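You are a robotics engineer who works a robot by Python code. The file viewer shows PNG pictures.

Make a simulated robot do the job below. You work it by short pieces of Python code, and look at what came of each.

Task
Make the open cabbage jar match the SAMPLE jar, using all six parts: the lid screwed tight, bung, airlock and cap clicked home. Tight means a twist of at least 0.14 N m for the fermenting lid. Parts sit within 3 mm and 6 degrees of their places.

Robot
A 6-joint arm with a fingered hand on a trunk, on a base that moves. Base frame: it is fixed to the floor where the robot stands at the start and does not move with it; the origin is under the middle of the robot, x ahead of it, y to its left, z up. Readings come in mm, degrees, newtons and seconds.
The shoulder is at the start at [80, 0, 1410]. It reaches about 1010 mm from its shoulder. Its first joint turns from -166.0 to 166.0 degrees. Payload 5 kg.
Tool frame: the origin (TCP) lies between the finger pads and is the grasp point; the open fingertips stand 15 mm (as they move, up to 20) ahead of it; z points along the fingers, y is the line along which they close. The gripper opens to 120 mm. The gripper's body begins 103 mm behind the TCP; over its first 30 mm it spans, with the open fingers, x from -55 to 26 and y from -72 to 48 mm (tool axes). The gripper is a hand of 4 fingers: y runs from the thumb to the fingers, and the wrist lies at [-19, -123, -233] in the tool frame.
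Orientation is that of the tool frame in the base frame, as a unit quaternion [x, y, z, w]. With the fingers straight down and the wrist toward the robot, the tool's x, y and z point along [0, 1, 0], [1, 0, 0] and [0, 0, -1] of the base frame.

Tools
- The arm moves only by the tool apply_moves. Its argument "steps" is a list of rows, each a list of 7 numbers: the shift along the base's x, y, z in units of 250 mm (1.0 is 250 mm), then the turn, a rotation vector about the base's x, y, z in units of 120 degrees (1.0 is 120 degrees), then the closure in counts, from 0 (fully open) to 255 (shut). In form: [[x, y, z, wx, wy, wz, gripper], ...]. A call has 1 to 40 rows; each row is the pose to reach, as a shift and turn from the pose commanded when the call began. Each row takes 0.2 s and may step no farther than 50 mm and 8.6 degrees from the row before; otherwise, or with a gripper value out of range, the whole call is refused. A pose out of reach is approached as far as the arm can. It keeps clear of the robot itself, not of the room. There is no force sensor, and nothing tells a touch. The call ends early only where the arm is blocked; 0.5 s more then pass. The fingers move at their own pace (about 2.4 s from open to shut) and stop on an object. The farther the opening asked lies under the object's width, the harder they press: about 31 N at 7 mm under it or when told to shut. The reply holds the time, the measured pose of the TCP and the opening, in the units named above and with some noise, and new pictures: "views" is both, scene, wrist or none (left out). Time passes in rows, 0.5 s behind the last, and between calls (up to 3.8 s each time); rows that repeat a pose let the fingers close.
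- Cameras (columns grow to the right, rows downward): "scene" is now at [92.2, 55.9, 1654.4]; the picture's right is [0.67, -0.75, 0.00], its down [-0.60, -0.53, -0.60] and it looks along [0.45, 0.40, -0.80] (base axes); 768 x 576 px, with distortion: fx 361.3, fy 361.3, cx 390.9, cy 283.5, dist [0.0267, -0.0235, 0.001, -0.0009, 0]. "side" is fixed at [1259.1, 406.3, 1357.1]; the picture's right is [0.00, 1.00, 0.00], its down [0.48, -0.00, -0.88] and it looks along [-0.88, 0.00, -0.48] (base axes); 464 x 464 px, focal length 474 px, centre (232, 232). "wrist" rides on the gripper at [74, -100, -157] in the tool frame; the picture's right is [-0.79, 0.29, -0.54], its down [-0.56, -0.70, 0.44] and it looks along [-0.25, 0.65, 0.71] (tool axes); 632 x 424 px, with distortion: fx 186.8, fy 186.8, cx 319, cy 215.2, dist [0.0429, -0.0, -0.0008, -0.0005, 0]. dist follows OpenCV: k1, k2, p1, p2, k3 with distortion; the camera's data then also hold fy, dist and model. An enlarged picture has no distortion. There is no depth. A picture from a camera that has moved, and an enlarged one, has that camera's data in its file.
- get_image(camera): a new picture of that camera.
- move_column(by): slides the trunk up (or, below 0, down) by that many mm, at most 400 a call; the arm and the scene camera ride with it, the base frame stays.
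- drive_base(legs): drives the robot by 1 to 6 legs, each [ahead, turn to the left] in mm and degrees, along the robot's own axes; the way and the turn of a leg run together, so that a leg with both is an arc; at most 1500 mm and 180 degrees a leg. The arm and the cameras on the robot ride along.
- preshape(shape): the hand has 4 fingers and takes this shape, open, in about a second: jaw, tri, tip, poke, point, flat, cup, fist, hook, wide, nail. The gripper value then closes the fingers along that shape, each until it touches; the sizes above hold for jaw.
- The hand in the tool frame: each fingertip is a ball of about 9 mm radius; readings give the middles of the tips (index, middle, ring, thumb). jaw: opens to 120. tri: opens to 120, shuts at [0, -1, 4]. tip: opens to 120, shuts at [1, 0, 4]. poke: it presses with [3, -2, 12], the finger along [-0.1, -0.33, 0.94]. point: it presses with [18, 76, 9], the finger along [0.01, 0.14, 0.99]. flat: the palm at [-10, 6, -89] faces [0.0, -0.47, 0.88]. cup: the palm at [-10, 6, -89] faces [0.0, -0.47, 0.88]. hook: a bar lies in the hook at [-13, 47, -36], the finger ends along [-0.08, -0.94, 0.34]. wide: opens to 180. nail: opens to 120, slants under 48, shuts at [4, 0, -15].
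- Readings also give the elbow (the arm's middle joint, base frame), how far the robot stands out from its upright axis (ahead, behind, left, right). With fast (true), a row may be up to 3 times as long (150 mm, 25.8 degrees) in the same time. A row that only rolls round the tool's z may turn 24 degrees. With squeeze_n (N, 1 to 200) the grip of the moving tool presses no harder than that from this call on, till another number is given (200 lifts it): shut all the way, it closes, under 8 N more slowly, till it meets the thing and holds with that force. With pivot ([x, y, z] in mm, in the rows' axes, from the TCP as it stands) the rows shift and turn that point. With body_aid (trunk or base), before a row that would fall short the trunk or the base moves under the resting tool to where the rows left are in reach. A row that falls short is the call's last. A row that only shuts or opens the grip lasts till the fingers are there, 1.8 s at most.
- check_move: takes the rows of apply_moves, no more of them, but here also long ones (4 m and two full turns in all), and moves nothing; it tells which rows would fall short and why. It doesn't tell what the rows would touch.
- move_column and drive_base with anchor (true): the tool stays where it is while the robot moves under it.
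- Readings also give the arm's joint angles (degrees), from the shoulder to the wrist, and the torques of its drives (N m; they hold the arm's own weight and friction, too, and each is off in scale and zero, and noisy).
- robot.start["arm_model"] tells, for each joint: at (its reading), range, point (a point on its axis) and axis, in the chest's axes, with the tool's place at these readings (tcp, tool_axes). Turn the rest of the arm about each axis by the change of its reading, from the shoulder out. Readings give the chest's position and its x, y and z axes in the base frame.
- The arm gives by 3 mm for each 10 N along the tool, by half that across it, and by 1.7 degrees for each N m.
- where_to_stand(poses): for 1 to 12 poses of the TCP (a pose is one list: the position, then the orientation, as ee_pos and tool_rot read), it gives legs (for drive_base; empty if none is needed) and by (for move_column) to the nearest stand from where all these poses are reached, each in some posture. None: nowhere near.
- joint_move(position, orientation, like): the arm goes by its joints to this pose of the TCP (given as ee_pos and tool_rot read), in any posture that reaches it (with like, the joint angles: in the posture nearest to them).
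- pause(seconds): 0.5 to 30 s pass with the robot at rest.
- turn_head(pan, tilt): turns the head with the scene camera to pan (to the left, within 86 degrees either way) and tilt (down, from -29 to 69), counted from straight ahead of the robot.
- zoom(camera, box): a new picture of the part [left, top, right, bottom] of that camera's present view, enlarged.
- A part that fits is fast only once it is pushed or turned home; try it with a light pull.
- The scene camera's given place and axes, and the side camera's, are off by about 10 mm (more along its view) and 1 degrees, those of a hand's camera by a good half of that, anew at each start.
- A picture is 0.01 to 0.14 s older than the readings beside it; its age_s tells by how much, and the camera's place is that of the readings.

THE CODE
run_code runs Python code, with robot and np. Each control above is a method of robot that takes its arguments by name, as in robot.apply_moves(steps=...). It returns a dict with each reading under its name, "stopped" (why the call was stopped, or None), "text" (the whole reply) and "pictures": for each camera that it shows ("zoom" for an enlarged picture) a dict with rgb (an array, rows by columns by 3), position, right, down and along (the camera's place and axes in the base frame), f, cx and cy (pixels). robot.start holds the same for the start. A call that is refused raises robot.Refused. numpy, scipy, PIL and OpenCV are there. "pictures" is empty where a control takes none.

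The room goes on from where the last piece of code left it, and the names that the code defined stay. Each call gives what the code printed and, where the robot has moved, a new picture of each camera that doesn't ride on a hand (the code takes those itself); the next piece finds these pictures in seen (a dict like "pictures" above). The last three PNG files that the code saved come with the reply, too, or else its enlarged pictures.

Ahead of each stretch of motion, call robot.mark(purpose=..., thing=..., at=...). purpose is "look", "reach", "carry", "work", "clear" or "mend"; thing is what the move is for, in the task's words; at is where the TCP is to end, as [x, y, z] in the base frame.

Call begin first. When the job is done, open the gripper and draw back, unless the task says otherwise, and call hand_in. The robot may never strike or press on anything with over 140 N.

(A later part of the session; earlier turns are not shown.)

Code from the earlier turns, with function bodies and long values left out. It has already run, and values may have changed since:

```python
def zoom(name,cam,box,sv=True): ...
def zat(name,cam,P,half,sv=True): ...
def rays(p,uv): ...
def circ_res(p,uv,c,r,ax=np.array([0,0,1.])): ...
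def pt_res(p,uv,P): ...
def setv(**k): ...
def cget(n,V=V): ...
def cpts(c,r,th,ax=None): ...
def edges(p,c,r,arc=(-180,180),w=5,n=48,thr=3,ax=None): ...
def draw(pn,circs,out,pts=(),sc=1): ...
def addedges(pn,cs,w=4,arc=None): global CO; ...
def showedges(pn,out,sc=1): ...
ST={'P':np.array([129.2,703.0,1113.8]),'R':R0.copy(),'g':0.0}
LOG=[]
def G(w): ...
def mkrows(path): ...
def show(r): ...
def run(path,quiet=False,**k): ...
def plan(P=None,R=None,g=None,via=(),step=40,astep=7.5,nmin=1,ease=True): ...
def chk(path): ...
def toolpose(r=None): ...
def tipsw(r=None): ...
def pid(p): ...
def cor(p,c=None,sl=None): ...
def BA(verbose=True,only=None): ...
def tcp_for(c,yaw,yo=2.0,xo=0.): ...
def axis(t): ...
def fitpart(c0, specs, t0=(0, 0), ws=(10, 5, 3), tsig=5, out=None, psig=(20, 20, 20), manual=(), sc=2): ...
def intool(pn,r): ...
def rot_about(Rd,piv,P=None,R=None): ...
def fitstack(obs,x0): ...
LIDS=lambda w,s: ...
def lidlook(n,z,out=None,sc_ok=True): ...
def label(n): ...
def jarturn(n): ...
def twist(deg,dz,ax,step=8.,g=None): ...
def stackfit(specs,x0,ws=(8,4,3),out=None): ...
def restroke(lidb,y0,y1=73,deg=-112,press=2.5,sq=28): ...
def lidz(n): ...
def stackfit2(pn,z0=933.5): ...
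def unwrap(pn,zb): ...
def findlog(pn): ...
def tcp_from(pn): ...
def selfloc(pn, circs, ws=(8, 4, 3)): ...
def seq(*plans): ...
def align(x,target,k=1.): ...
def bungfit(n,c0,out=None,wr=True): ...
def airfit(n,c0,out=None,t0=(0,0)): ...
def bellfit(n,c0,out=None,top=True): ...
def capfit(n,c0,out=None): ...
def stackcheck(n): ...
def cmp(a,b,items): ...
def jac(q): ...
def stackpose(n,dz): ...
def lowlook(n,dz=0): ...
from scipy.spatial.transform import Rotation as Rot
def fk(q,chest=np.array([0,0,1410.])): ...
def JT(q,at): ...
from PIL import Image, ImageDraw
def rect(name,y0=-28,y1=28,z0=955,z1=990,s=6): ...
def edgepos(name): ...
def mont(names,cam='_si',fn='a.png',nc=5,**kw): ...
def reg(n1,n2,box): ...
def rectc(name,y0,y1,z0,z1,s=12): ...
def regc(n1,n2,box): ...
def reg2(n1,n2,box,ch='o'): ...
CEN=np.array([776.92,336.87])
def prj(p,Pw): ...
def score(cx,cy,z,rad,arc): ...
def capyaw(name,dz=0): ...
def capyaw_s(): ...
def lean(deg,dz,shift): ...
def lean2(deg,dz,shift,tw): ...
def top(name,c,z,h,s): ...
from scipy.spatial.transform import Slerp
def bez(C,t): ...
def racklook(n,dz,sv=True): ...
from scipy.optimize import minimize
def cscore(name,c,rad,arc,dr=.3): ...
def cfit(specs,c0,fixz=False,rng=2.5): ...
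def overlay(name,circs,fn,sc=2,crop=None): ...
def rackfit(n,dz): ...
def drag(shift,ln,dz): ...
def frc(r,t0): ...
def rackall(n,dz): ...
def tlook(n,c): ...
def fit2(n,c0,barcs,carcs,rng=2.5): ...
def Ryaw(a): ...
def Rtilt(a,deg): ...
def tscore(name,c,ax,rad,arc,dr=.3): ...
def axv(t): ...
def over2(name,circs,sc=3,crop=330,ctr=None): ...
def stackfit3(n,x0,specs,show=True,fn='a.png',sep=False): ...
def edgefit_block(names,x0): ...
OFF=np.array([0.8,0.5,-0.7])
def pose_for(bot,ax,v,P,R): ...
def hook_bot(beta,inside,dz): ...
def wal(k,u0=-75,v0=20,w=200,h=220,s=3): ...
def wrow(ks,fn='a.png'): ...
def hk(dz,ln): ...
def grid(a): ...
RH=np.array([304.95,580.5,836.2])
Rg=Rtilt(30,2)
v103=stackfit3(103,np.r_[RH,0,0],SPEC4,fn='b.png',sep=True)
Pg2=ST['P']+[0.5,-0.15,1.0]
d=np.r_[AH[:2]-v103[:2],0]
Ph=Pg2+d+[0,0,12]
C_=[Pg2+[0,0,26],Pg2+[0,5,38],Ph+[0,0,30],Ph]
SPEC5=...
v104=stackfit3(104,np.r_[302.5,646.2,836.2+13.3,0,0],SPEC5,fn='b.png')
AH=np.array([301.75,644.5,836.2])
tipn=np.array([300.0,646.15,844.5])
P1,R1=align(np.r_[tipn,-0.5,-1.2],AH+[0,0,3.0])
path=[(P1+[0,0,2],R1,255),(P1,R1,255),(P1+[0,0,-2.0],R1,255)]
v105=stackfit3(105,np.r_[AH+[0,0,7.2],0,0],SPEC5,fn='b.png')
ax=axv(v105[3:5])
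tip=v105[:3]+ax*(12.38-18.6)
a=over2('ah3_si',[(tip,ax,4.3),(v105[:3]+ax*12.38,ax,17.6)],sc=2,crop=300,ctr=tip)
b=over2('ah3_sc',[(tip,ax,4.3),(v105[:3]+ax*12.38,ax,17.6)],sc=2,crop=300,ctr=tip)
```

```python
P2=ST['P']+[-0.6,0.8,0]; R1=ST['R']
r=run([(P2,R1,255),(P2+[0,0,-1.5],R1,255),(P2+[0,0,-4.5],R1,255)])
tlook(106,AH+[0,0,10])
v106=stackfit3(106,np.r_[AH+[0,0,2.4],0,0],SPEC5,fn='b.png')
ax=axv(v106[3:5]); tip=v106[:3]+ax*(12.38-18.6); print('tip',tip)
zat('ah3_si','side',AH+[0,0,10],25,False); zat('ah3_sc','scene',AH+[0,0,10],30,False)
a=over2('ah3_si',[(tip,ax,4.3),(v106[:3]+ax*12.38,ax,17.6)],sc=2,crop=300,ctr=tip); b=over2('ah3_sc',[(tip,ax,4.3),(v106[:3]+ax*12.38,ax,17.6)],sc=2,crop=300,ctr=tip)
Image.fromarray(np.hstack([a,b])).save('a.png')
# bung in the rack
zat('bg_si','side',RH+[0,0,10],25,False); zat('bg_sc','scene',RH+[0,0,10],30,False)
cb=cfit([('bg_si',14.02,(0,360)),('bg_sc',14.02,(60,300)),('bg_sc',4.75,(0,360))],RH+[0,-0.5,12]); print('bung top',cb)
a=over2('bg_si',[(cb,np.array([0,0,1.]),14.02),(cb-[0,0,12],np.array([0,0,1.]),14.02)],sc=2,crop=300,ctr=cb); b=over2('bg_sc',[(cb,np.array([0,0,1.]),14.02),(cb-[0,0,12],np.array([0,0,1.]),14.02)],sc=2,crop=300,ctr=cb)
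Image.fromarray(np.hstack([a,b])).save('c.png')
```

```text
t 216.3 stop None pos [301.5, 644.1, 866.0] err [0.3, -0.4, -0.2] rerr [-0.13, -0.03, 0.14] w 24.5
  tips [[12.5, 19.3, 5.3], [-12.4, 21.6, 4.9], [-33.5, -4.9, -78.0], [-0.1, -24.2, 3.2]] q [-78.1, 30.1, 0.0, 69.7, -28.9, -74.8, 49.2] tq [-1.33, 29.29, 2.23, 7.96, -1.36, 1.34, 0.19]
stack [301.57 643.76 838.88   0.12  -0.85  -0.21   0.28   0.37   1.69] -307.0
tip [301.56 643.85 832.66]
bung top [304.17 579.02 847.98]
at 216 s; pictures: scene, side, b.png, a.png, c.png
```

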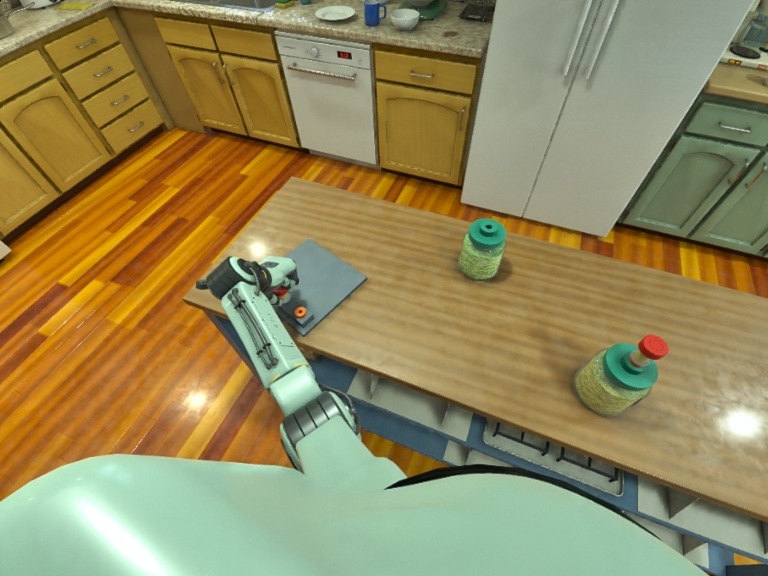

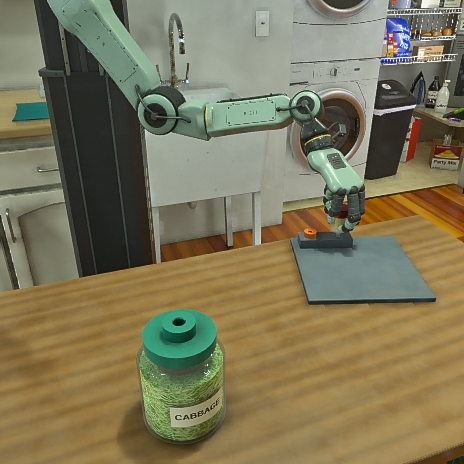

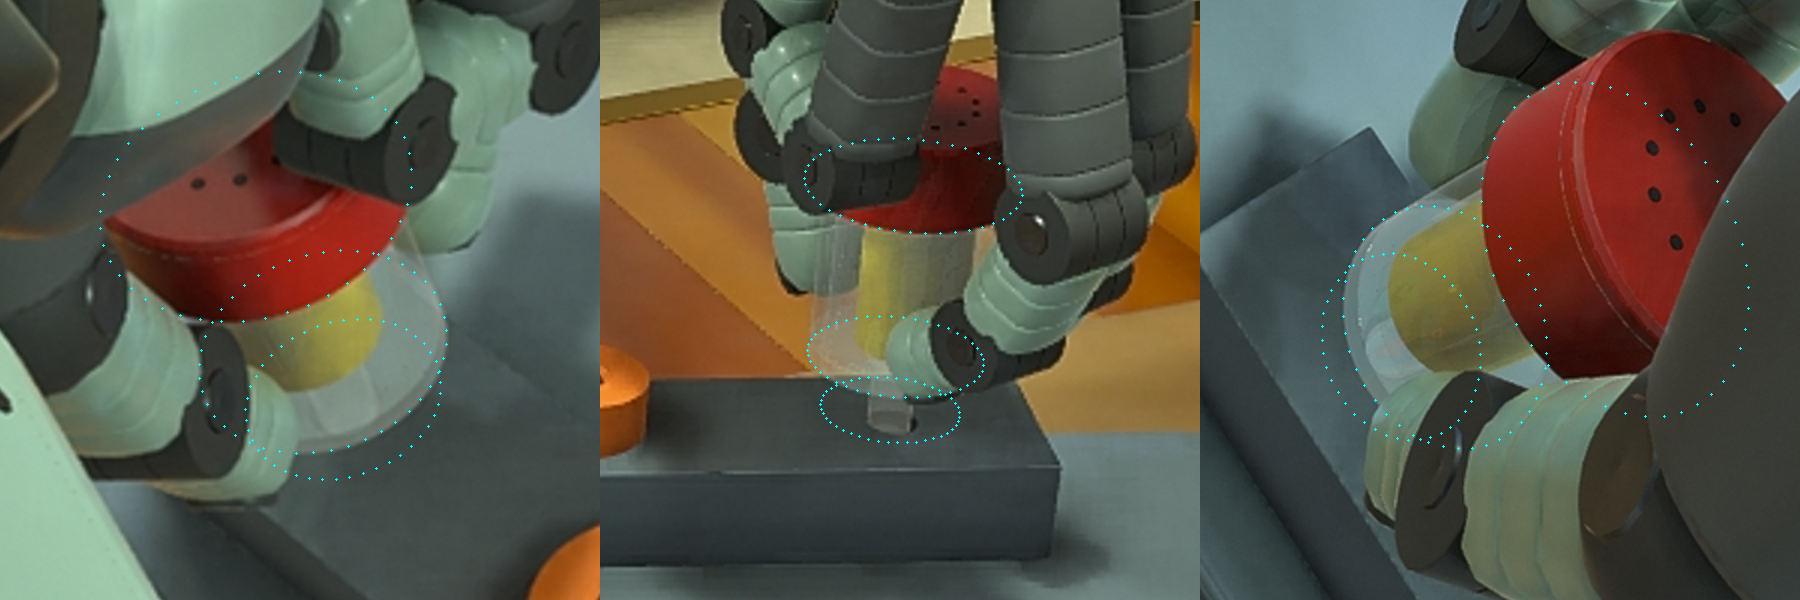

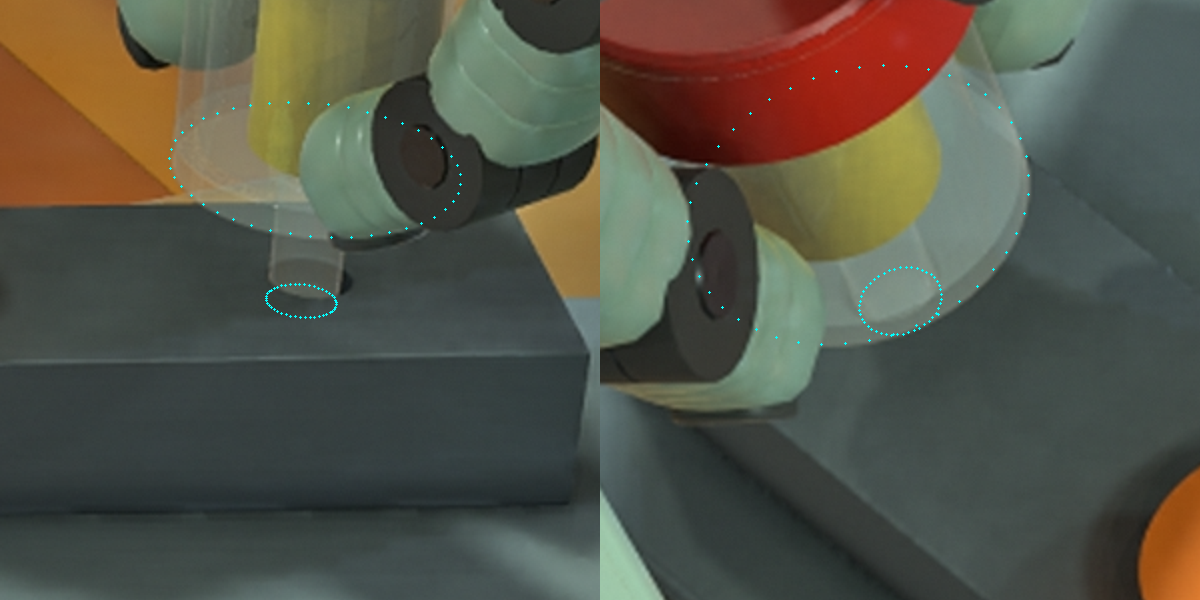

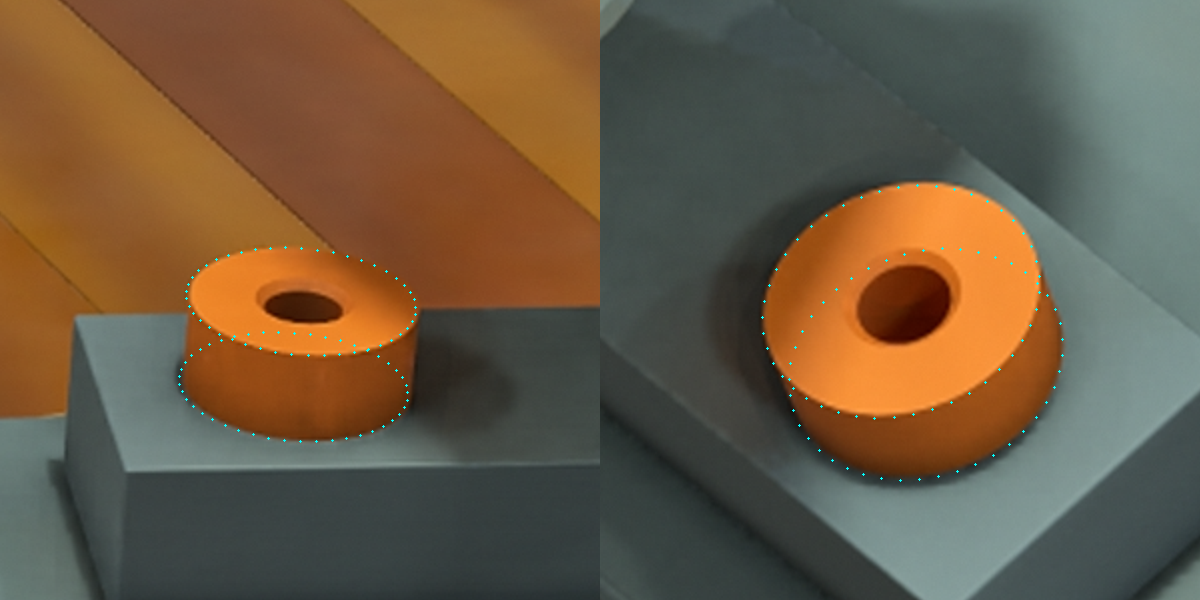

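```python
for i,(P,R,r) in enumerate(LOG[:34]):
    yaw=np.degrees(np.arctan2(R[1,1],R[0,1]))
    print(i,r['t'],np.round(P,1),r['ee_pos'],round(yaw,1),np.round(R[:,2],3),r['grip_width'],r['shape'],r['fingertips'][0],r['fingertips'][1],r['fingertips'][3])
```

```text
0 3.4 [400. 625. 985.] [400.8, 624.7, 982.7] 12.0 [ 0.  0. -1.] 78.6 tri [11.8, 67.7, 4.8] [-12.3, 39.0, 4.9] [-0.3, -43.3, 4.3]
1 6.0 [469. 603. 885.] [470.6, 603.5, 884.3] 20.0 [ 0.  0. -1.] 42.7 tri [11.8, 30.6, 3.5] [-10.9, 28.2, 4.8] [-0.5, -26.8, 2.8]
2 7.5 [451.7 628.6 844. ] [452.5, 630.1, 844.1] 20.0 [ 0.  0. -1.] 42.6 tri [10.9, 29.5, 4.6] [-10.9, 30.7, 4.8] [-0.4, -31.9, 3.3]
3 9.4 [451.7 628.6 844. ] [452.5, 629.7, 844.2] 20.0 [ 0.  0. -1.] 13.0 tri [12.2, 11.5, 5.6] [-11.2, 15.2, 4.2] [-0.3, -17.7, 3.0]
4 13.1 [ 775.5  336.  1000. ] [776.4, 336.4, 999.2] 20.0 [ 0.  0. -1.] 11.8 tri [12.2, 11.5, 5.6] [-11.2, 15.2, 4.2] [-0.3, -17.7, 3.0]
5 14.9 [774.1 338.6 949. ] [774.7, 339.6, 948.2] 20.0 [ 0.05  0.02 -1.  ] 11.8 tri [12.2, 11.5, 5.6] [-11.2, 15.2, 4.2] [-0.3, -17.7, 3.0]
6 17.3 [774.6 338.  984. ] [773.9, 337.8, 983.4] 20.0 [ 0.05  0.02 -1.  ] 26.0 tri [12.0, 23.4, 5.1] [-10.9, 22.8, 5.2] [0.5, -25.1, 4.1]
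7 20.7 [403.7 710.3 882.6] [404.2, 709.3, 881.1] 68.0 [ 0.  0. -1.] 64.4 tri [10.7, 41.0, 4.5] [-11.0, 42.6, 4.9] [0.0, -43.1, 3.3]
8 23.5 [404.7 710.7 848.1] [405.9, 710.4, 847.0] 68.0 [ 0.  0. -1.] 34.3 tri [12.1, 24.4, 5.3] [-11.3, 25.0, 4.1] [-0.6, -28.8, 3.5]
9 27.2 [777.  337.7 991.3] [776.8, 337.0, 990.0] 68.0 [ 0.  0. -1.] 31.4 tri [12.1, 24.4, 5.3] [-11.1, 23.9, 4.0] [-0.6, -28.8, 3.5]
10 28.4 [777.1 337.9 969.8] [776.8, 338.5, 971.4] 68.0 [-0.01  0.   -1.  ] 31.5 tri [11.7, 24.7, 5.1] [-11.1, 23.9, 4.0] [1.4, -28.9, 3.5]
11 31.7 [777.8 336.5 968.3] [777.8, 336.1, 970.7] -36.0 [ 0.01  0.01 -1.  ] 31.5 tri [12.2, 23.6, 4.7] [-11.1, 23.9, 4.0] [0.3, -28.6, 2.8]
12 39.4 [776.9 336.9 967.2] [776.0, 336.6, 968.9] -39.0 [ 0.  0. -1.] 33.7 tri [12.2, 24.3, 4.5] [-12.1, 24.9, 4.0] [-0.3, -28.6, 2.8]
13 47.5 [776.9 336.9 966. ] [778.3, 336.7, 967.7] -39.0 [ 0.  0. -1.] 32.4 tri [11.4, 24.2, 5.7] [-11.6, 24.4, 4.9] [0.6, -28.7, 3.4]
14 54.4 [776.9 336.9 962.6] [776.8, 335.6, 966.5] -3.0 [ 0.  0. -1.] 32.5 tri [11.9, 26.0, 4.6] [-11.6, 24.4, 4.9] [-1.2, -27.6, 3.1]
15 56.1 [776.9 336.9 962.2] [775.4, 334.4, 965.4] -39.0 [ 0.  0. -1.] 31.8 tri [10.7, 26.4, 5.2] [-11.6, 24.4, 4.9] [-1.2, -27.6, 3.1]
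16 62.6 [776.9 336.9 961.8] [778.4, 338.2, 965.1] 37.0 [ 0.  0. -1.] 31.8 tri [13.3, 22.8, 4.1] [-10.8, 24.3, 3.5] [-0.4, -29.0, 2.9]
17 64.0 [776.9 336.9 961.5] [778.5, 336.7, 965.3] 12.0 [ 0.  0. -1.] 31.8 tri [13.2, 23.7, 5.3] [-10.7, 24.5, 3.0] [1.2, -29.3, 3.2]
18 65.2 [776.9 336.9 961.2] [778.1, 337.2, 963.9] -13.0 [ 0.  0. -1.] 33.3 tri [11.9, 22.9, 4.0] [-10.7, 24.5, 3.0] [0.3, -29.9, 2.2]
19 66.4 [776.9 336.9 961. ] [778.5, 337.5, 963.7] -38.0 [ 0.  0. -1.] 32.0 tri [11.9, 22.9, 4.0] [-11.6, 25.3, 4.6] [-2.9, -28.8, 2.8]
20 67.4 [776.9 336.9 961. ] [778.5, 337.2, 963.6] -42.0 [ 0.  0. -1.] 31.6 tri [11.5, 22.4, 5.1] [-11.6, 25.3, 4.6] [-2.6, -30.4, 3.3]
21 69.7 [776.9 336.9 996.4] [777.2, 334.8, 996.2] -38.0 [ 0.  0. -1.] 55.4 tri [10.7, 36.2, 4.2] [-10.4, 35.5, 5.2] [-0.2, -37.7, 2.7]
22 73.1 [308.4 581.3 878.5] [309.1, 583.4, 876.3] 4.0 [ 0.  0. -1.] 44.0 tri [11.0, 30.9, 4.8] [-11.0, 32.0, 4.7] [0.1, -32.0, 4.5]
23 74.4 [308.1 580.3 851. ] [308.1, 580.4, 850.6] 4.0 [ 0.  0. -1.] 38.6 tri [11.1, 28.4, 5.1] [-10.6, 27.8, 4.6] [-0.2, -29.0, 2.5]
24 76.3 [308.9 580.9 849. ] [309.7, 582.1, 849.2] 4.0 [ 0.04  0.   -1.  ] 19.2 tri [11.8, 17.2, 5.4] [-10.9, 17.6, 4.7] [0.6, -21.6, 5.0]
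25 80.6 [ 777.3  337.6 1010. ] [778.1, 338.2, 1010.2] 60.0 [ 0.02  0.03 -1.  ] 19.9 tri [11.8, 17.2, 5.4] [-11.6, 18.2, 4.0] [0.5, -20.9, 3.0]
26 81.8 [776.2 336.5 992.5] [777.5, 335.3, 993.3] 59.9 [ 0.01  0.05 -1.  ] 19.9 tri [11.8, 17.2, 5.4] [-11.6, 18.2, 4.0] [0.5, -20.9, 3.0]
27 82.7 [776.1 336.4 986. ] [776.3, 335.6, 985.7] 59.9 [ 0.01  0.05 -1.  ] 20.0 tri [11.8, 17.2, 5.4] [-11.6, 18.2, 4.0] [0.5, -20.9, 3.0]
28 84.0 [776.1 336.4 975.2] [776.4, 335.9, 979.6] 59.9 [ 0.01  0.05 -1.  ] 18.3 tri [10.7, 17.0, 4.1] [-11.9, 17.5, 3.7] [0.3, -19.8, 2.9]
29 84.7 [776.1 336.4 982.8] [775.7, 336.8, 980.0] 59.9 [ 0.01  0.05 -1.  ] 17.7 tri [10.7, 15.8, 3.8] [-11.9, 17.5, 3.7] [0.3, -19.8, 2.9]
30 86.9 [ 776.1  336.4 1010.9] [778.0, 337.4, 1011.9] 59.9 [ 0.01  0.05 -1.  ] 44.3 tri [11.3, 30.4, 5.2] [-11.3, 30.4, 5.4] [0.3, -32.7, 2.4]
31 90.5 [305.4 645.8 909.7] [307.3, 646.2, 910.8] 4.0 [ 0. -0. -1.] 55.0 tri [10.8, 37.3, 4.4] [-10.9, 36.3, 4.7] [0.8, -38.0, 3.3]
32 92.8 [305.4 645.8 864.7] [305.3, 645.7, 864.0] 4.0 [ 0. -0. -1.] 29.8 tri [11.0, 22.2, 6.1] [-11.3, 21.8, 5.4] [-0.3, -26.5, 4.5]
33 97.3 [ 776.8  337.6 1034. ] [778.1, 338.5, 1032.3] 60.0 [-0.  0. -1.] 26.9 tri [10.9, 20.9, 4.9] [-12.4, 20.8, 4.4] [0.4, -23.9, 3.3]
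at 216 s; pictures: none, as the robot has not moved
```

```python
Pn=ST['P']+[0.1,0.4,-14.6]; R1=ST['R']
Rb=Rtilt(6,2)
Pb=np.r_[cb[:2],836.1+12.6]-Rb@np.array([-0.4,0.2,0])-OFF; print(Pb)
robot.mark(purpose='mend',thing='airlock',at=[float(x) for x in Pn])
path=[(ST['P']+[0.1,0.4,-6],R1,255),(ST['P']+[0.1,0.4,-12],R1,255),(Pn,R1,255),(Pn,R1,G(54))]
run(path)
robot.mark(purpose='mend',thing='bung',at=[float(x) for x in Pb])
path=[(Pn+[0,0,10],R1,G(54)),(Pn+[0,0,32],R1,G(54)),(Pn+[0,0,56],R1,G(54))]
C_=[Pn+[0,0,56],Pn+[0,-8,88],Pb+[0,0,92],Pb+[0,0,22]]
sl=Slerp([0,1],Rot.from_matrix([R1,Rb]))
for t in np.linspace(0,1,7)[1:]:
    path.append((bez(C_,t),sl(min(1,t*1.2)).as_matrix(),G(54 if t<.6 else 42)))
path+=[(Pb+[0,0,8],Rb,G(42)),(Pb+[0,0,1.5],Rb,G(42))]
for p_ in path: print(np.round(p_[0],1))
r=run(path)
tlook(107,RH+[0,20,10])
```

```text
[303.13 578.89 849.39]
t 218.4 stop None pos [300.2, 644.9, 851.0] err [-1.1, 0.0, -0.6] rerr [-0.19, -0.13, 0.14] w 54.3
  tips [[10.6, 36.2, 5.5], [-11.7, 36.0, 5.0], [-33.5, -8.9, -66.1], [-0.4, -37.8, 2.5]] q [-78.1, 30.2, 0.0, 67.0, -29.3, -72.6, 50.5] tq [-1.51, 28.98, 1.98, 8.27, -1.33, 1.3, 0.12]
[301.3 644.9 861.6]
[301.3 644.9 883.6]
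[301.3 644.9 907.6]
[301.4 637.2 920.9]
[301.8 624.2 928. ]
[302.2 608.9 927.7]
[302.7 594.2 919. ]
[303.  583.2 900.6]
[303.1 578.9 871.4]
[303.1 578.9 857.4]
[303.1 578.9 850.9]
t 221.1 stop None pos [302.5, 578.5, 848.0] err [-0.6, -0.4, -2.9] rerr [0.05, 0.06, 0.0] w 42.9
  tips [[10.6, 29.9, 5.5], [-11.3, 30.0, 4.7], [-32.8, -8.7, -64.9], [-0.2, -30.9, 3.0]] q [-80.1, 25.7, 0.0, 73.7, -37.2, -87.5, 71.8] tq [-1.19, 27.2, 2.15, 8.08, -1.71, 1.02, 0.16]
at 221 s; pictures: scene, side, a.png, b.png, c.png
```

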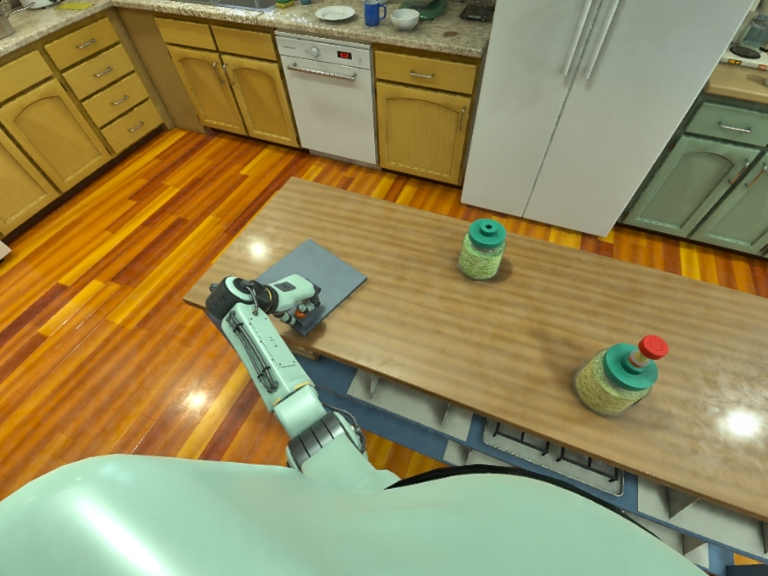

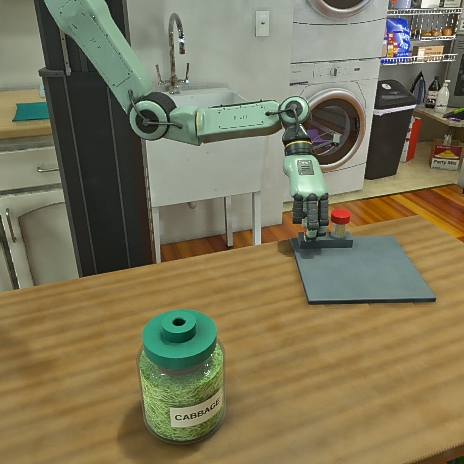

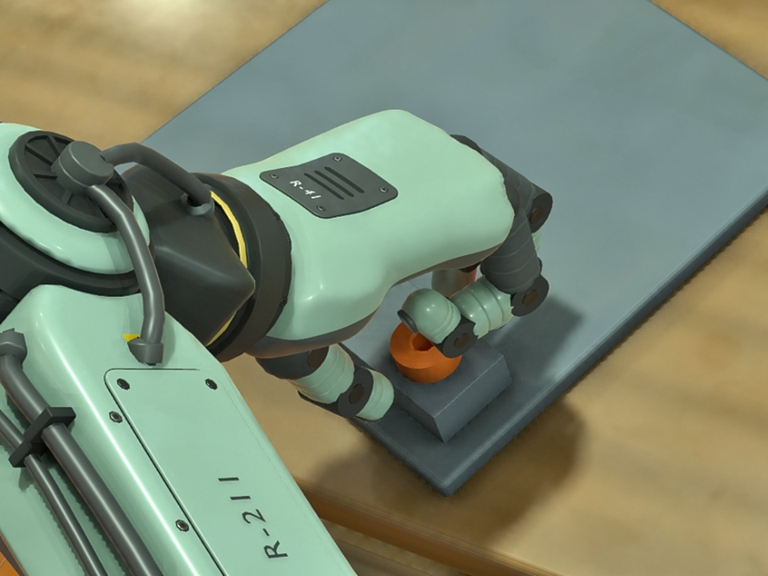

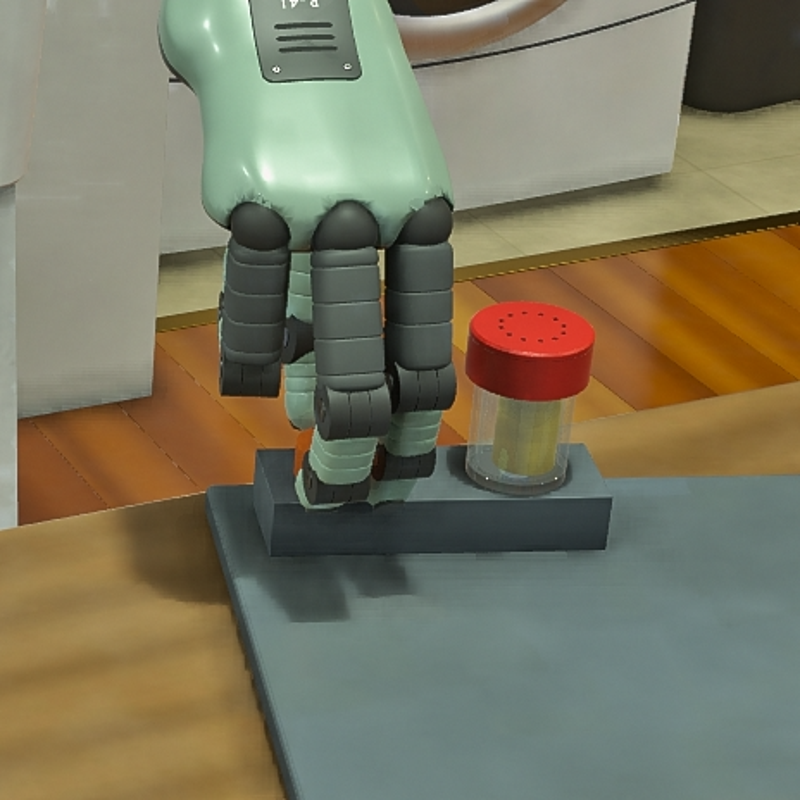

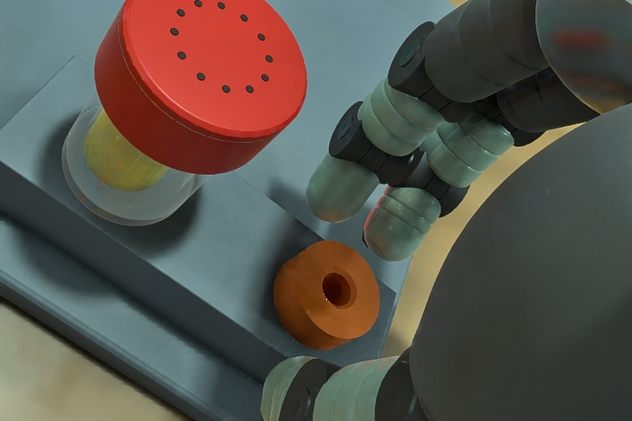

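```python
zat('wb107','wrist',cb,45,False)
cw=cfit([('wb107',14.02,(0,360)),('wb107',4.75,(90,270))],cb,rng=2.5)
cw2=cfit([('wb107',14.02,(-70,70))],cb-[0,0,12],rng=2.5)
P,R=tcp_from('wb107'); print(cw,cw2,P,P-ST['P'],R.T@(cw-P))
zat('bg_sc','scene',RH+[0,0,10],30,False)
print(cfit([('bg_sc',14.02,(-100,0))],cb,fixz=True),cfit([('bg_sc',14.02,(-70,70))],cb-[0,0,12],fixz=True))
up=np.array([0,0,1.])
a=over2('wb107',[(cw,up,14.02),(cw-[0,0,12],up,14.02)],sc=2,crop=300,ctr=cb); b=over2('bg_sc',[(cb,up,14.02),(cb-[0,0,12],up,14.02)],sc=2,crop=300,ctr=cb)
Image.fromarray(np.hstack([a,b])).save('c.png')
```

```text
[300.77 580.59 851.35] [303.71 578.94 836.85] [303.02 578.35 848.17] [-0.11 -0.55 -2.72] [ 2.47 -1.89 -3.24]
[304.47 579.02 847.98] [303.24 578.32 835.98]
at 221 s; pictures: c.png
```

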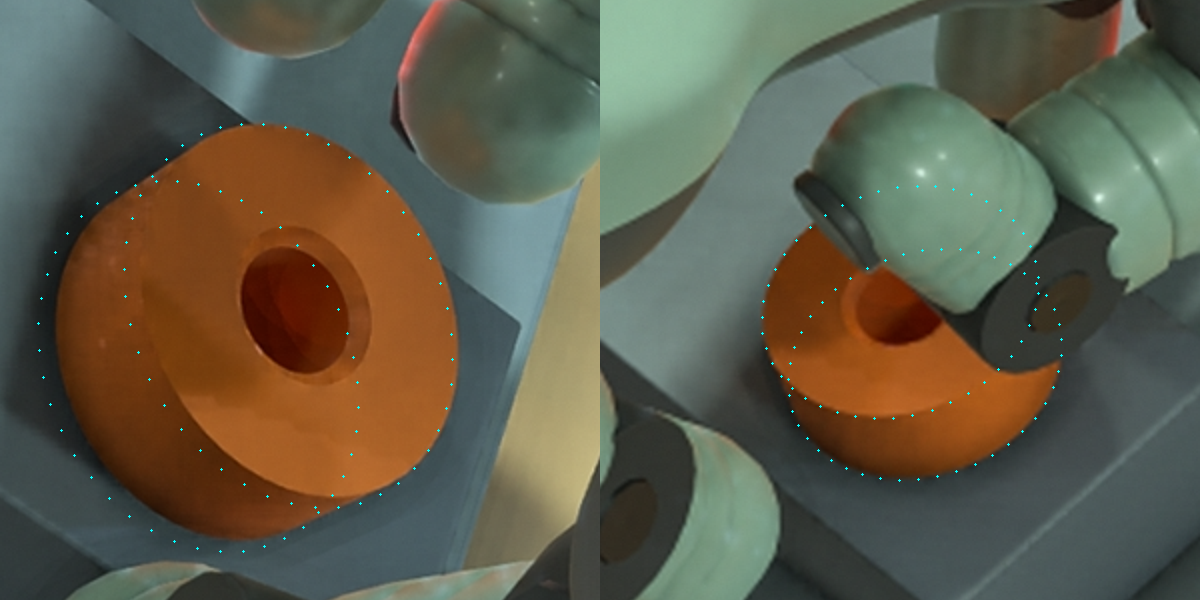

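```python
def ringfit(name,c0,specs,rng=2):
    def f(c,dr): return -sum(cscore(name,np.array(c)+[0,0,h],rad,arc,dr)*(arc[1]-arc[0])/180 for h,rad,arc in specs)
    best=None; rs=np.random.RandomState(0)
    for k in range(12):
        v=np.array(c0,float)+(k>0)*rs.randn(3)*rng*.5
        for dr,st in [(.8,.8),(.4,.3),(.2,.15)]:
            s=minimize(f,v,args=(dr,),method='Nelder-Mead',options=dict(initial_simplex=v+np.vstack([np.zeros(3),st*np.eye(3)]),xatol=.01,fatol=.01)); v=s.x
        if best is None or s.fun<best[0]: best=(s.fun,v)
    return best[1]
for k in range(3):
    nm=f'wb107{k}'; zat(nm,'wrist',cb,45,False)
    cw=ringfit(nm,cb-[0,0,12],[(12,14.02,(100,260)),(12,14.02,(-80,80)),(0,14.02,(-70,70))])
    P,R=tcp_from(nm); print(cw,P,R.T@(cw-P), 'true tcp',P+(cb-[0,0,12]-cw))
a=over2(nm,[(cw,up,14.02),(cw+[0,0,12],up,14.02)],sc=2,crop=300,ctr=cb)
Image.fromarray(a).save('c.png')
```

```text
[304.39 578.57 835.66] [303.02 578.35 848.17] [ 0.06  0.95 12.56] true tcp [302.8  578.79 848.49]
[304.39 578.58 835.67] [303.02 578.35 848.17] [ 0.06  0.95 12.54] true tcp [302.8  578.78 848.48]
[304.39 578.57 835.66] [303.02 578.35 848.17] [ 0.06  0.95 12.55] true tcp [302.8  578.79 848.49]
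at 221 s; pictures: c.png
```

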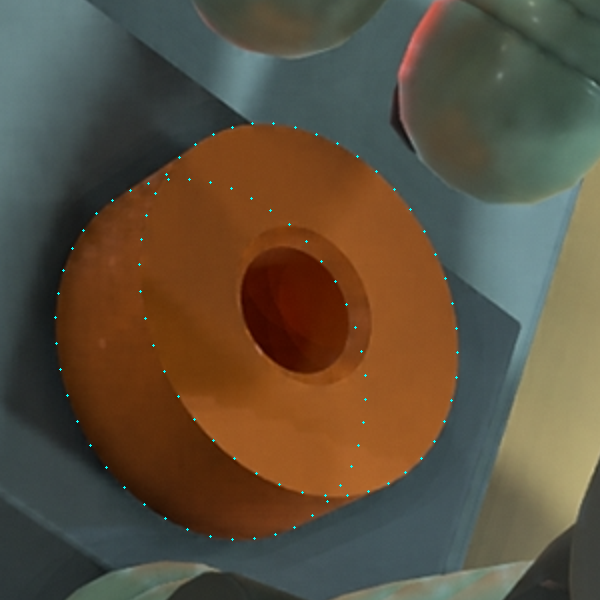

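```python
Pb0=ST['P'].copy()
Rj=Rtilt(60,2.4)
Pj=np.array([776.0,336.3,995.0])
robot.mark(purpose='mend',thing='bung',at=[float(x) for x in Pj])
r=run([(Pb0,Rb,255)],squeeze_n=12)
zat('wb108','wrist',cb,45,False)
cw=ringfit('wb108',cb-[0,0,12],[(12,14.02,(100,180)),(12,14.02,(-80,0)),(0,14.02,(-70,0))])
P,R=tcp_from('wb108'); print(cw,P,R.T@(cw-P))
Image.fromarray(over2('wb108',[(cw,up,14.02),(cw+[0,0,12],up,14.02)],sc=2,crop=300,ctr=cb)).save('c.png')
```

```text
t 223.0 stop None pos [303.1, 578.4, 849.1] err [-0.0, -0.5, -1.8] rerr [0.05, 0.06, 0.16] w 22.1
  tips [[11.1, 18.4, 3.5], [-11.2, 17.4, 4.1], [-32.7, -7.8, -70.8], [0.2, -20.9, 2.9]] q [-80.1, 25.8, 0.0, 73.7, -37.2, -87.5, 71.7] tq [-1.39, 26.52, 1.95, 8.24, -1.65, 0.97, 0.15]
[303.92 579.41 837.06] [303.11 579.75 849.73] [-0.44  0.31 12.69]
at 223 s; pictures: scene, side, c.png
```

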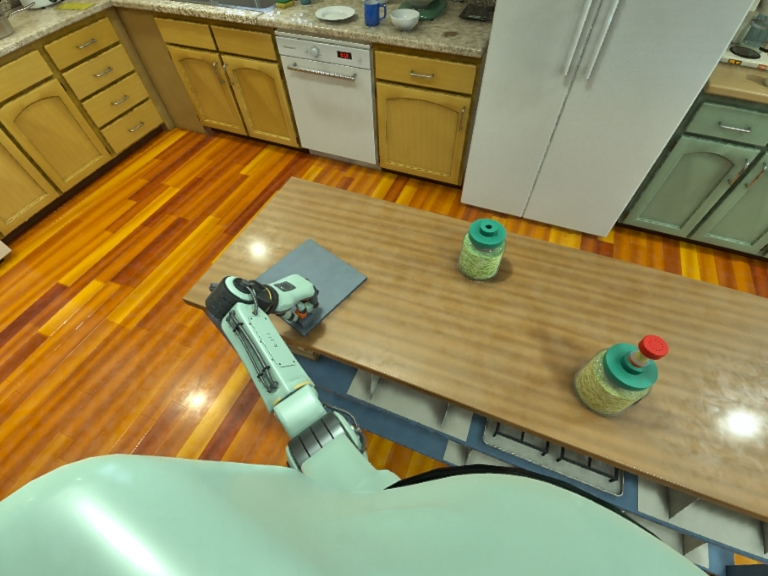

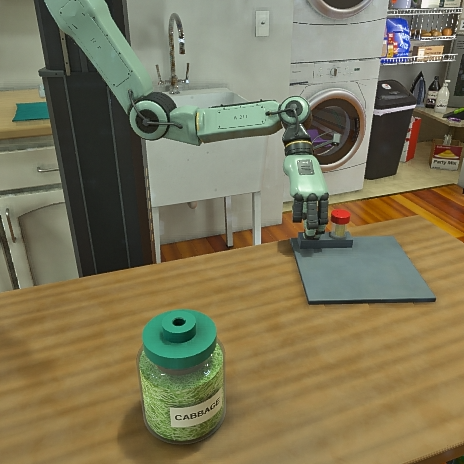

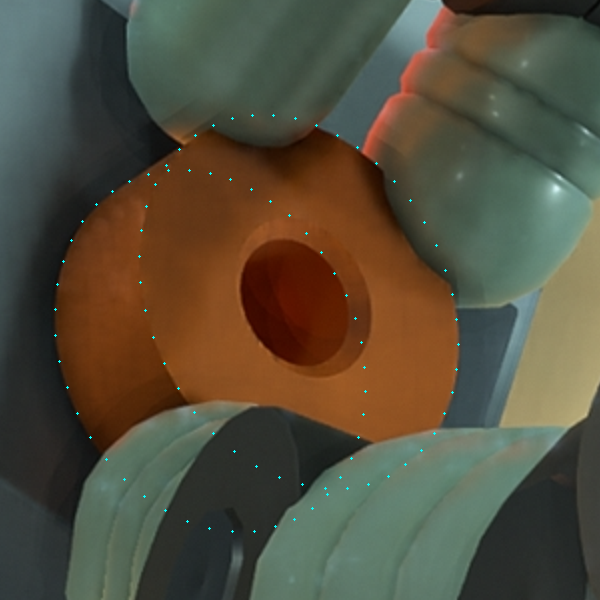

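```python
bt=np.array([-0.44,0.31,12.69]); Rj=Rtilt(60,2); OJ=np.array([0.5,0.8,-0.9])
Pj=np.r_[CEN,982.5]-Rj@bt-OJ; print(Pj)
robot.mark(purpose='mend',thing='bung',at=[float(x) for x in Pj])
A=Pb0+[0,0,20]
path=[(Pb0+[0,0,3],Rb,255),(Pb0+[0,0,10],Rb,255),(A,Rb,255)]
C_=[A,A+[5,-5,150],Pj+[-30,16,110],Pj+[0,0,6]]
sl=Slerp([0,1],Rot.from_matrix([Rb,Rj]))
ts=np.linspace(0,1,400); pts=np.array([bez(C_,t) for t in ts]); s_=np.r_[0,np.cumsum(np.linalg.norm(np.diff(pts,axis=0),axis=1))]
N=19; vprof=np.minimum(1,np.minimum((np.arange(N)+1.6)/4,(N-np.arange(N))/4.2)); ss=np.cumsum(vprof)/vprof.sum()
for u in ss:
    t=np.interp(u*s_[-1],s_,ts); w=np.clip((u-.1)/.8,0,1)
    path.append((bez(C_,t),sl(w).as_matrix(),255))
path.append((Pj,Rj,255))
print(np.round(np.linalg.norm(np.diff([p_[0] for p_ in path],axis=0),axis=1),1), max(p_[0][2] for p_ in path))
r=run(path,squeeze_n=12)
x108=bungfit(108,np.r_[CEN,982.5])
```

```text
[775.66 335.64 996.07]
[ 7.  10.  14.9 24.2 33.6 37.4 37.4 37.4 37.4 37.4 37.4 37.4 37.4 37.4 37.4 37.4 37.4 35.6 26.6 17.7  8.9  6. ] 1047.7072056110128
t 228.0 stop None pos [776.0, 337.4, 996.2] err [0.3, 1.8, 0.1] rerr [0.0, -0.06, -0.02] w 21.1
  tips [[11.1, 18.4, 3.5], [-11.2, 17.4, 4.1], [-32.9, -5.1, -77.4], [0.9, -19.9, 3.1]] q [-18.3, 51.2, 0.0, 52.0, 25.7, -73.6, -42.4] tq [-1.6, 35.08, 2.22, 8.66, 0.69, 1.45, 0.21]
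slack [-0.54, -0.5, 0.18, 0.08, -0.04, 0.01] rms [0.04, 0.03, 0.06] tcp [776.29, 336.98, 995.78] -cmd [0.63, 1.34, -0.3]
part [776.7, 337.53, 982.76, -0.06, 0.66] sd [0.08, 0.15, 0.05, 0.38, 0.75] rms [('w108', 0.05), ('w108', 0.05), ('w108', 0.04), ('h108_si', 0.15), ('h108_si', 0.14), ('h108_si', 0.17), ('h108_si', 0.1), ('h108_sc', 0.48), ('h108_sc', 0.09)]
in tool [-0.06  0.22 13.03]
at 228 s; pictures: scene, side, w108.png, h108_si.png, h108_sc.png
```

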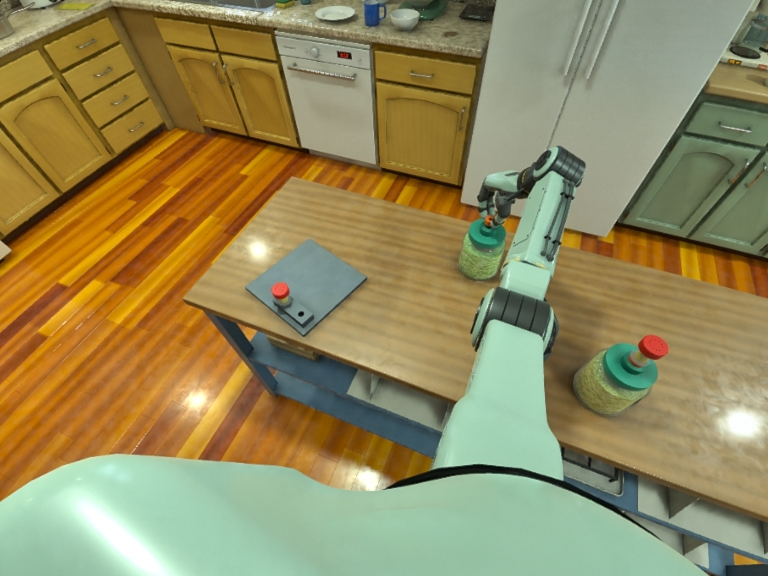

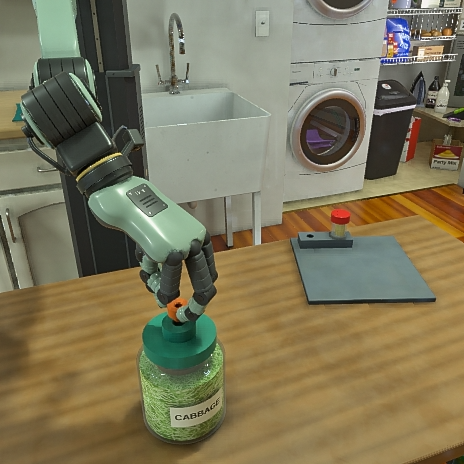

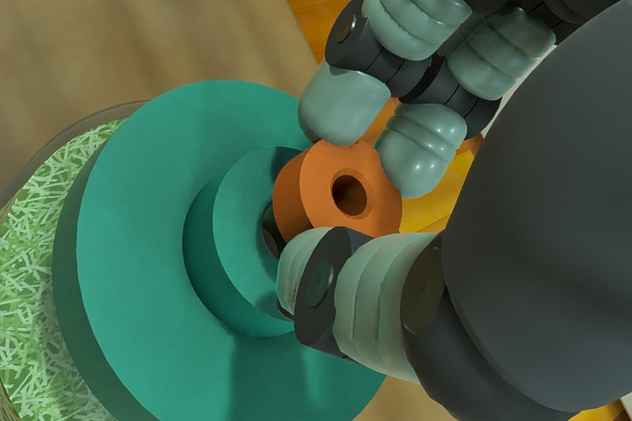

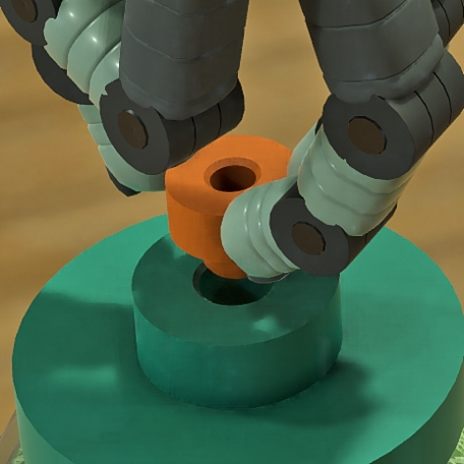

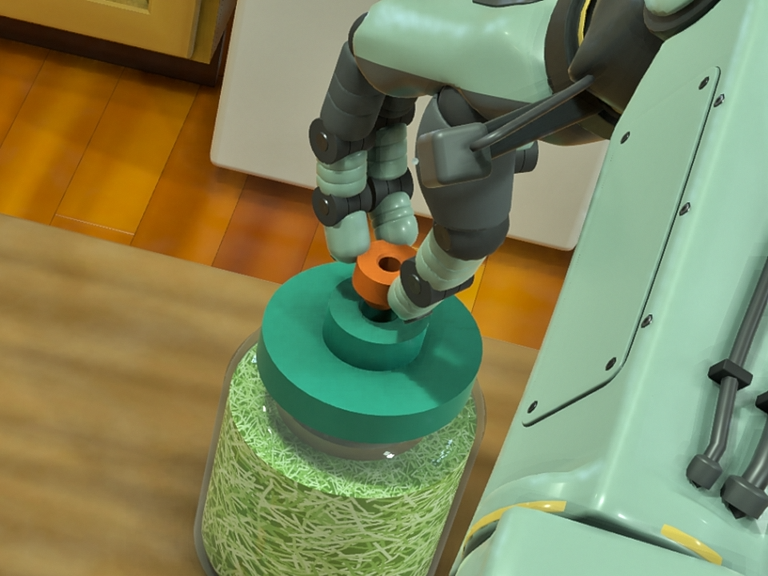

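```python
P1,R1=align(x108,np.r_[CEN,972.0],k=.5)
robot.mark(purpose='mend',thing='bung',at=[float(x) for x in P1])
r=run([(P1+[0,0,8],R1,255),(P1+[0,0,4],R1,255),(P1,R1,255)],squeeze_n=28)
x109=bungfit(109,np.r_[CEN,972.])
t0_=np.array(r['joint torques'])
```

```text
t 228.9 stop None pos [775.8, 335.6, 985.2] err [-0.1, 0.7, -0.1] rerr [-0.01, 0.19, -0.15] w 17.9
  tips [[10.7, 18.4, 5.2], [-12.6, 15.7, 4.5], [-32.7, -5.6, -77.1], [2.4, -19.2, 3.5]] q [-18.0, 50.9, 0.0, 50.8, 26.5, -72.5, -43.2] tq [-0.82, 34.16, 2.01, 8.58, 0.69, 1.3, 0.14]
slack [-0.74, -0.11, 1.19, 0.02, -0.03, -0.02] rms [0.12, 0.05, 0.07] tcp [775.51, 335.76, 985.58] -cmd [-0.38, 0.86, 0.28]
part [776.62, 336.56, 972.39, -1.74, 1.94] sd [0.09, 0.15, 0.06, 0.4, 0.77] rms [('w109', 0.07), ('w109', 0.01), ('w109', 0.02), ('h109_si', 0.23), ('h109_si', 0.22), ('h109_si', 0.07), ('h109_si', 0.1), ('h109_sc', 0.47), ('h109_sc', 0.05)]
in tool [-0.64  0.74 13.23]
at 229 s; pictures: scene, side, w109.png, h109_si.png, h109_sc.png
```

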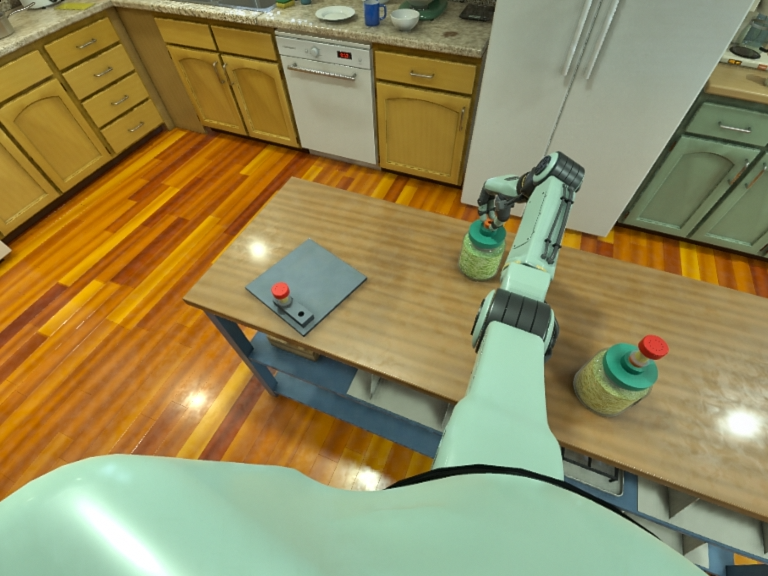

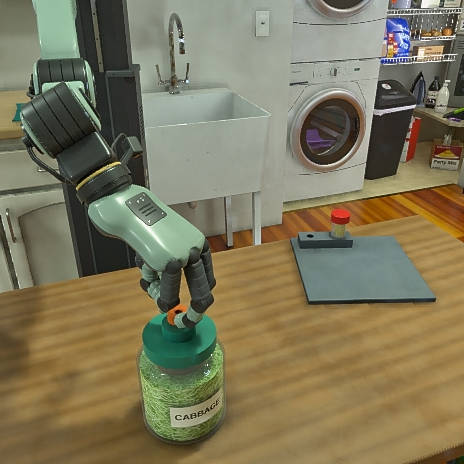

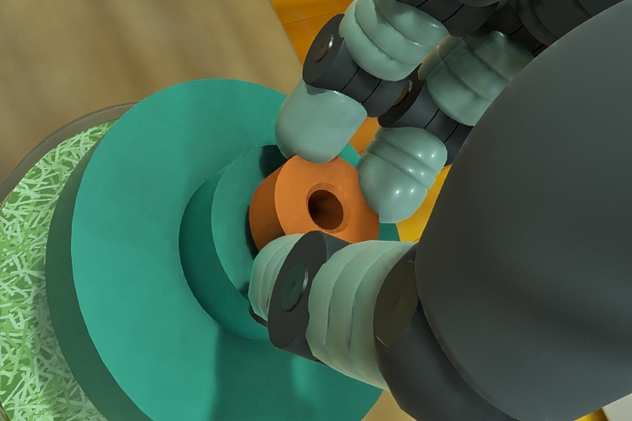

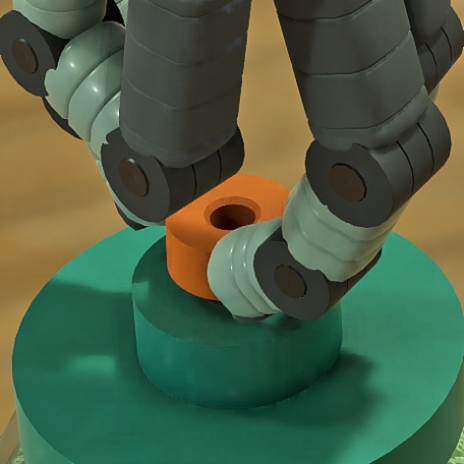

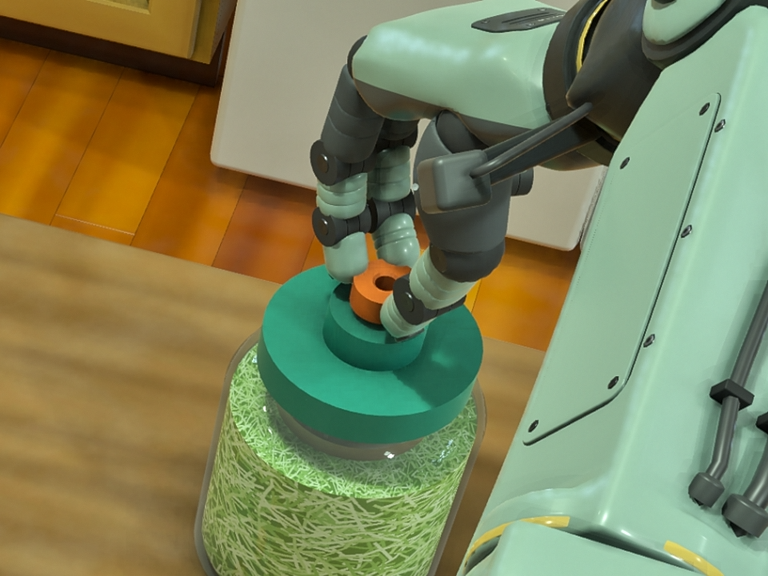

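```python
P1,R1=align(x109,np.r_[CEN,972.39],k=.75)
Pp=P1+[0,0,-10.3]
robot.mark(purpose='mend',thing='bung',at=[float(x) for x in Pp])
r=run([(P1+[0,0,-1],R1,255),(P1+[0,0,-4],R1,255),(P1+[0,0,-7.5],R1,255),(Pp,R1,255),(Pp,R1,255)])
print('force',frc(r,t0_))
x110=bungfit(110,np.r_[CEN,968.2])
print(edgepos('h110_si'))
```

```text
t 230.2 stop None pos [776.8, 335.5, 981.0] err [0.3, 0.6, 6.0] rerr [0.11, -0.11, -0.12] w 17.6
  tips [[12.3, 16.7, 4.8], [-12.6, 15.7, 4.5], [-32.7, -5.6, -77.1], [0.7, -18.9, 2.1]] q [-17.4, 51.7, 0.0, 47.6, 28.6, -71.1, -44.3] tq [-0.91, 28.9, 2.35, 5.61, -0.3, 1.13, -0.02]
force [-1.65 -0.63  8.19]
slack [-1.54, -0.04, 1.01, 0.02, -0.03, -0.02] rms [0.07, 0.03, 0.11] tcp [776.54, 335.71, 980.43] -cmd [0.06, 0.82, 5.46]
part [777.0, 336.82, 968.09, -0.12, -0.05] sd [0.08, 0.16, 0.05, 0.38, 0.83] rms [('w110', 0.06), ('w110', 0.06), ('w110', 0.04), ('h110_si', 0.16), ('h110_si', 0.28), ('h110_si', 0.11), ('h110_si', 0.11), ('h110_sc', 0.5), ('h110_sc', 0.05)]
in tool [-0.28  0.55 12.38]
[-14.18  15.48   0.65 956.2  -22.43]
at 230 s; pictures: scene, side, w110.png, h110_si.png, h110_sc.png
```

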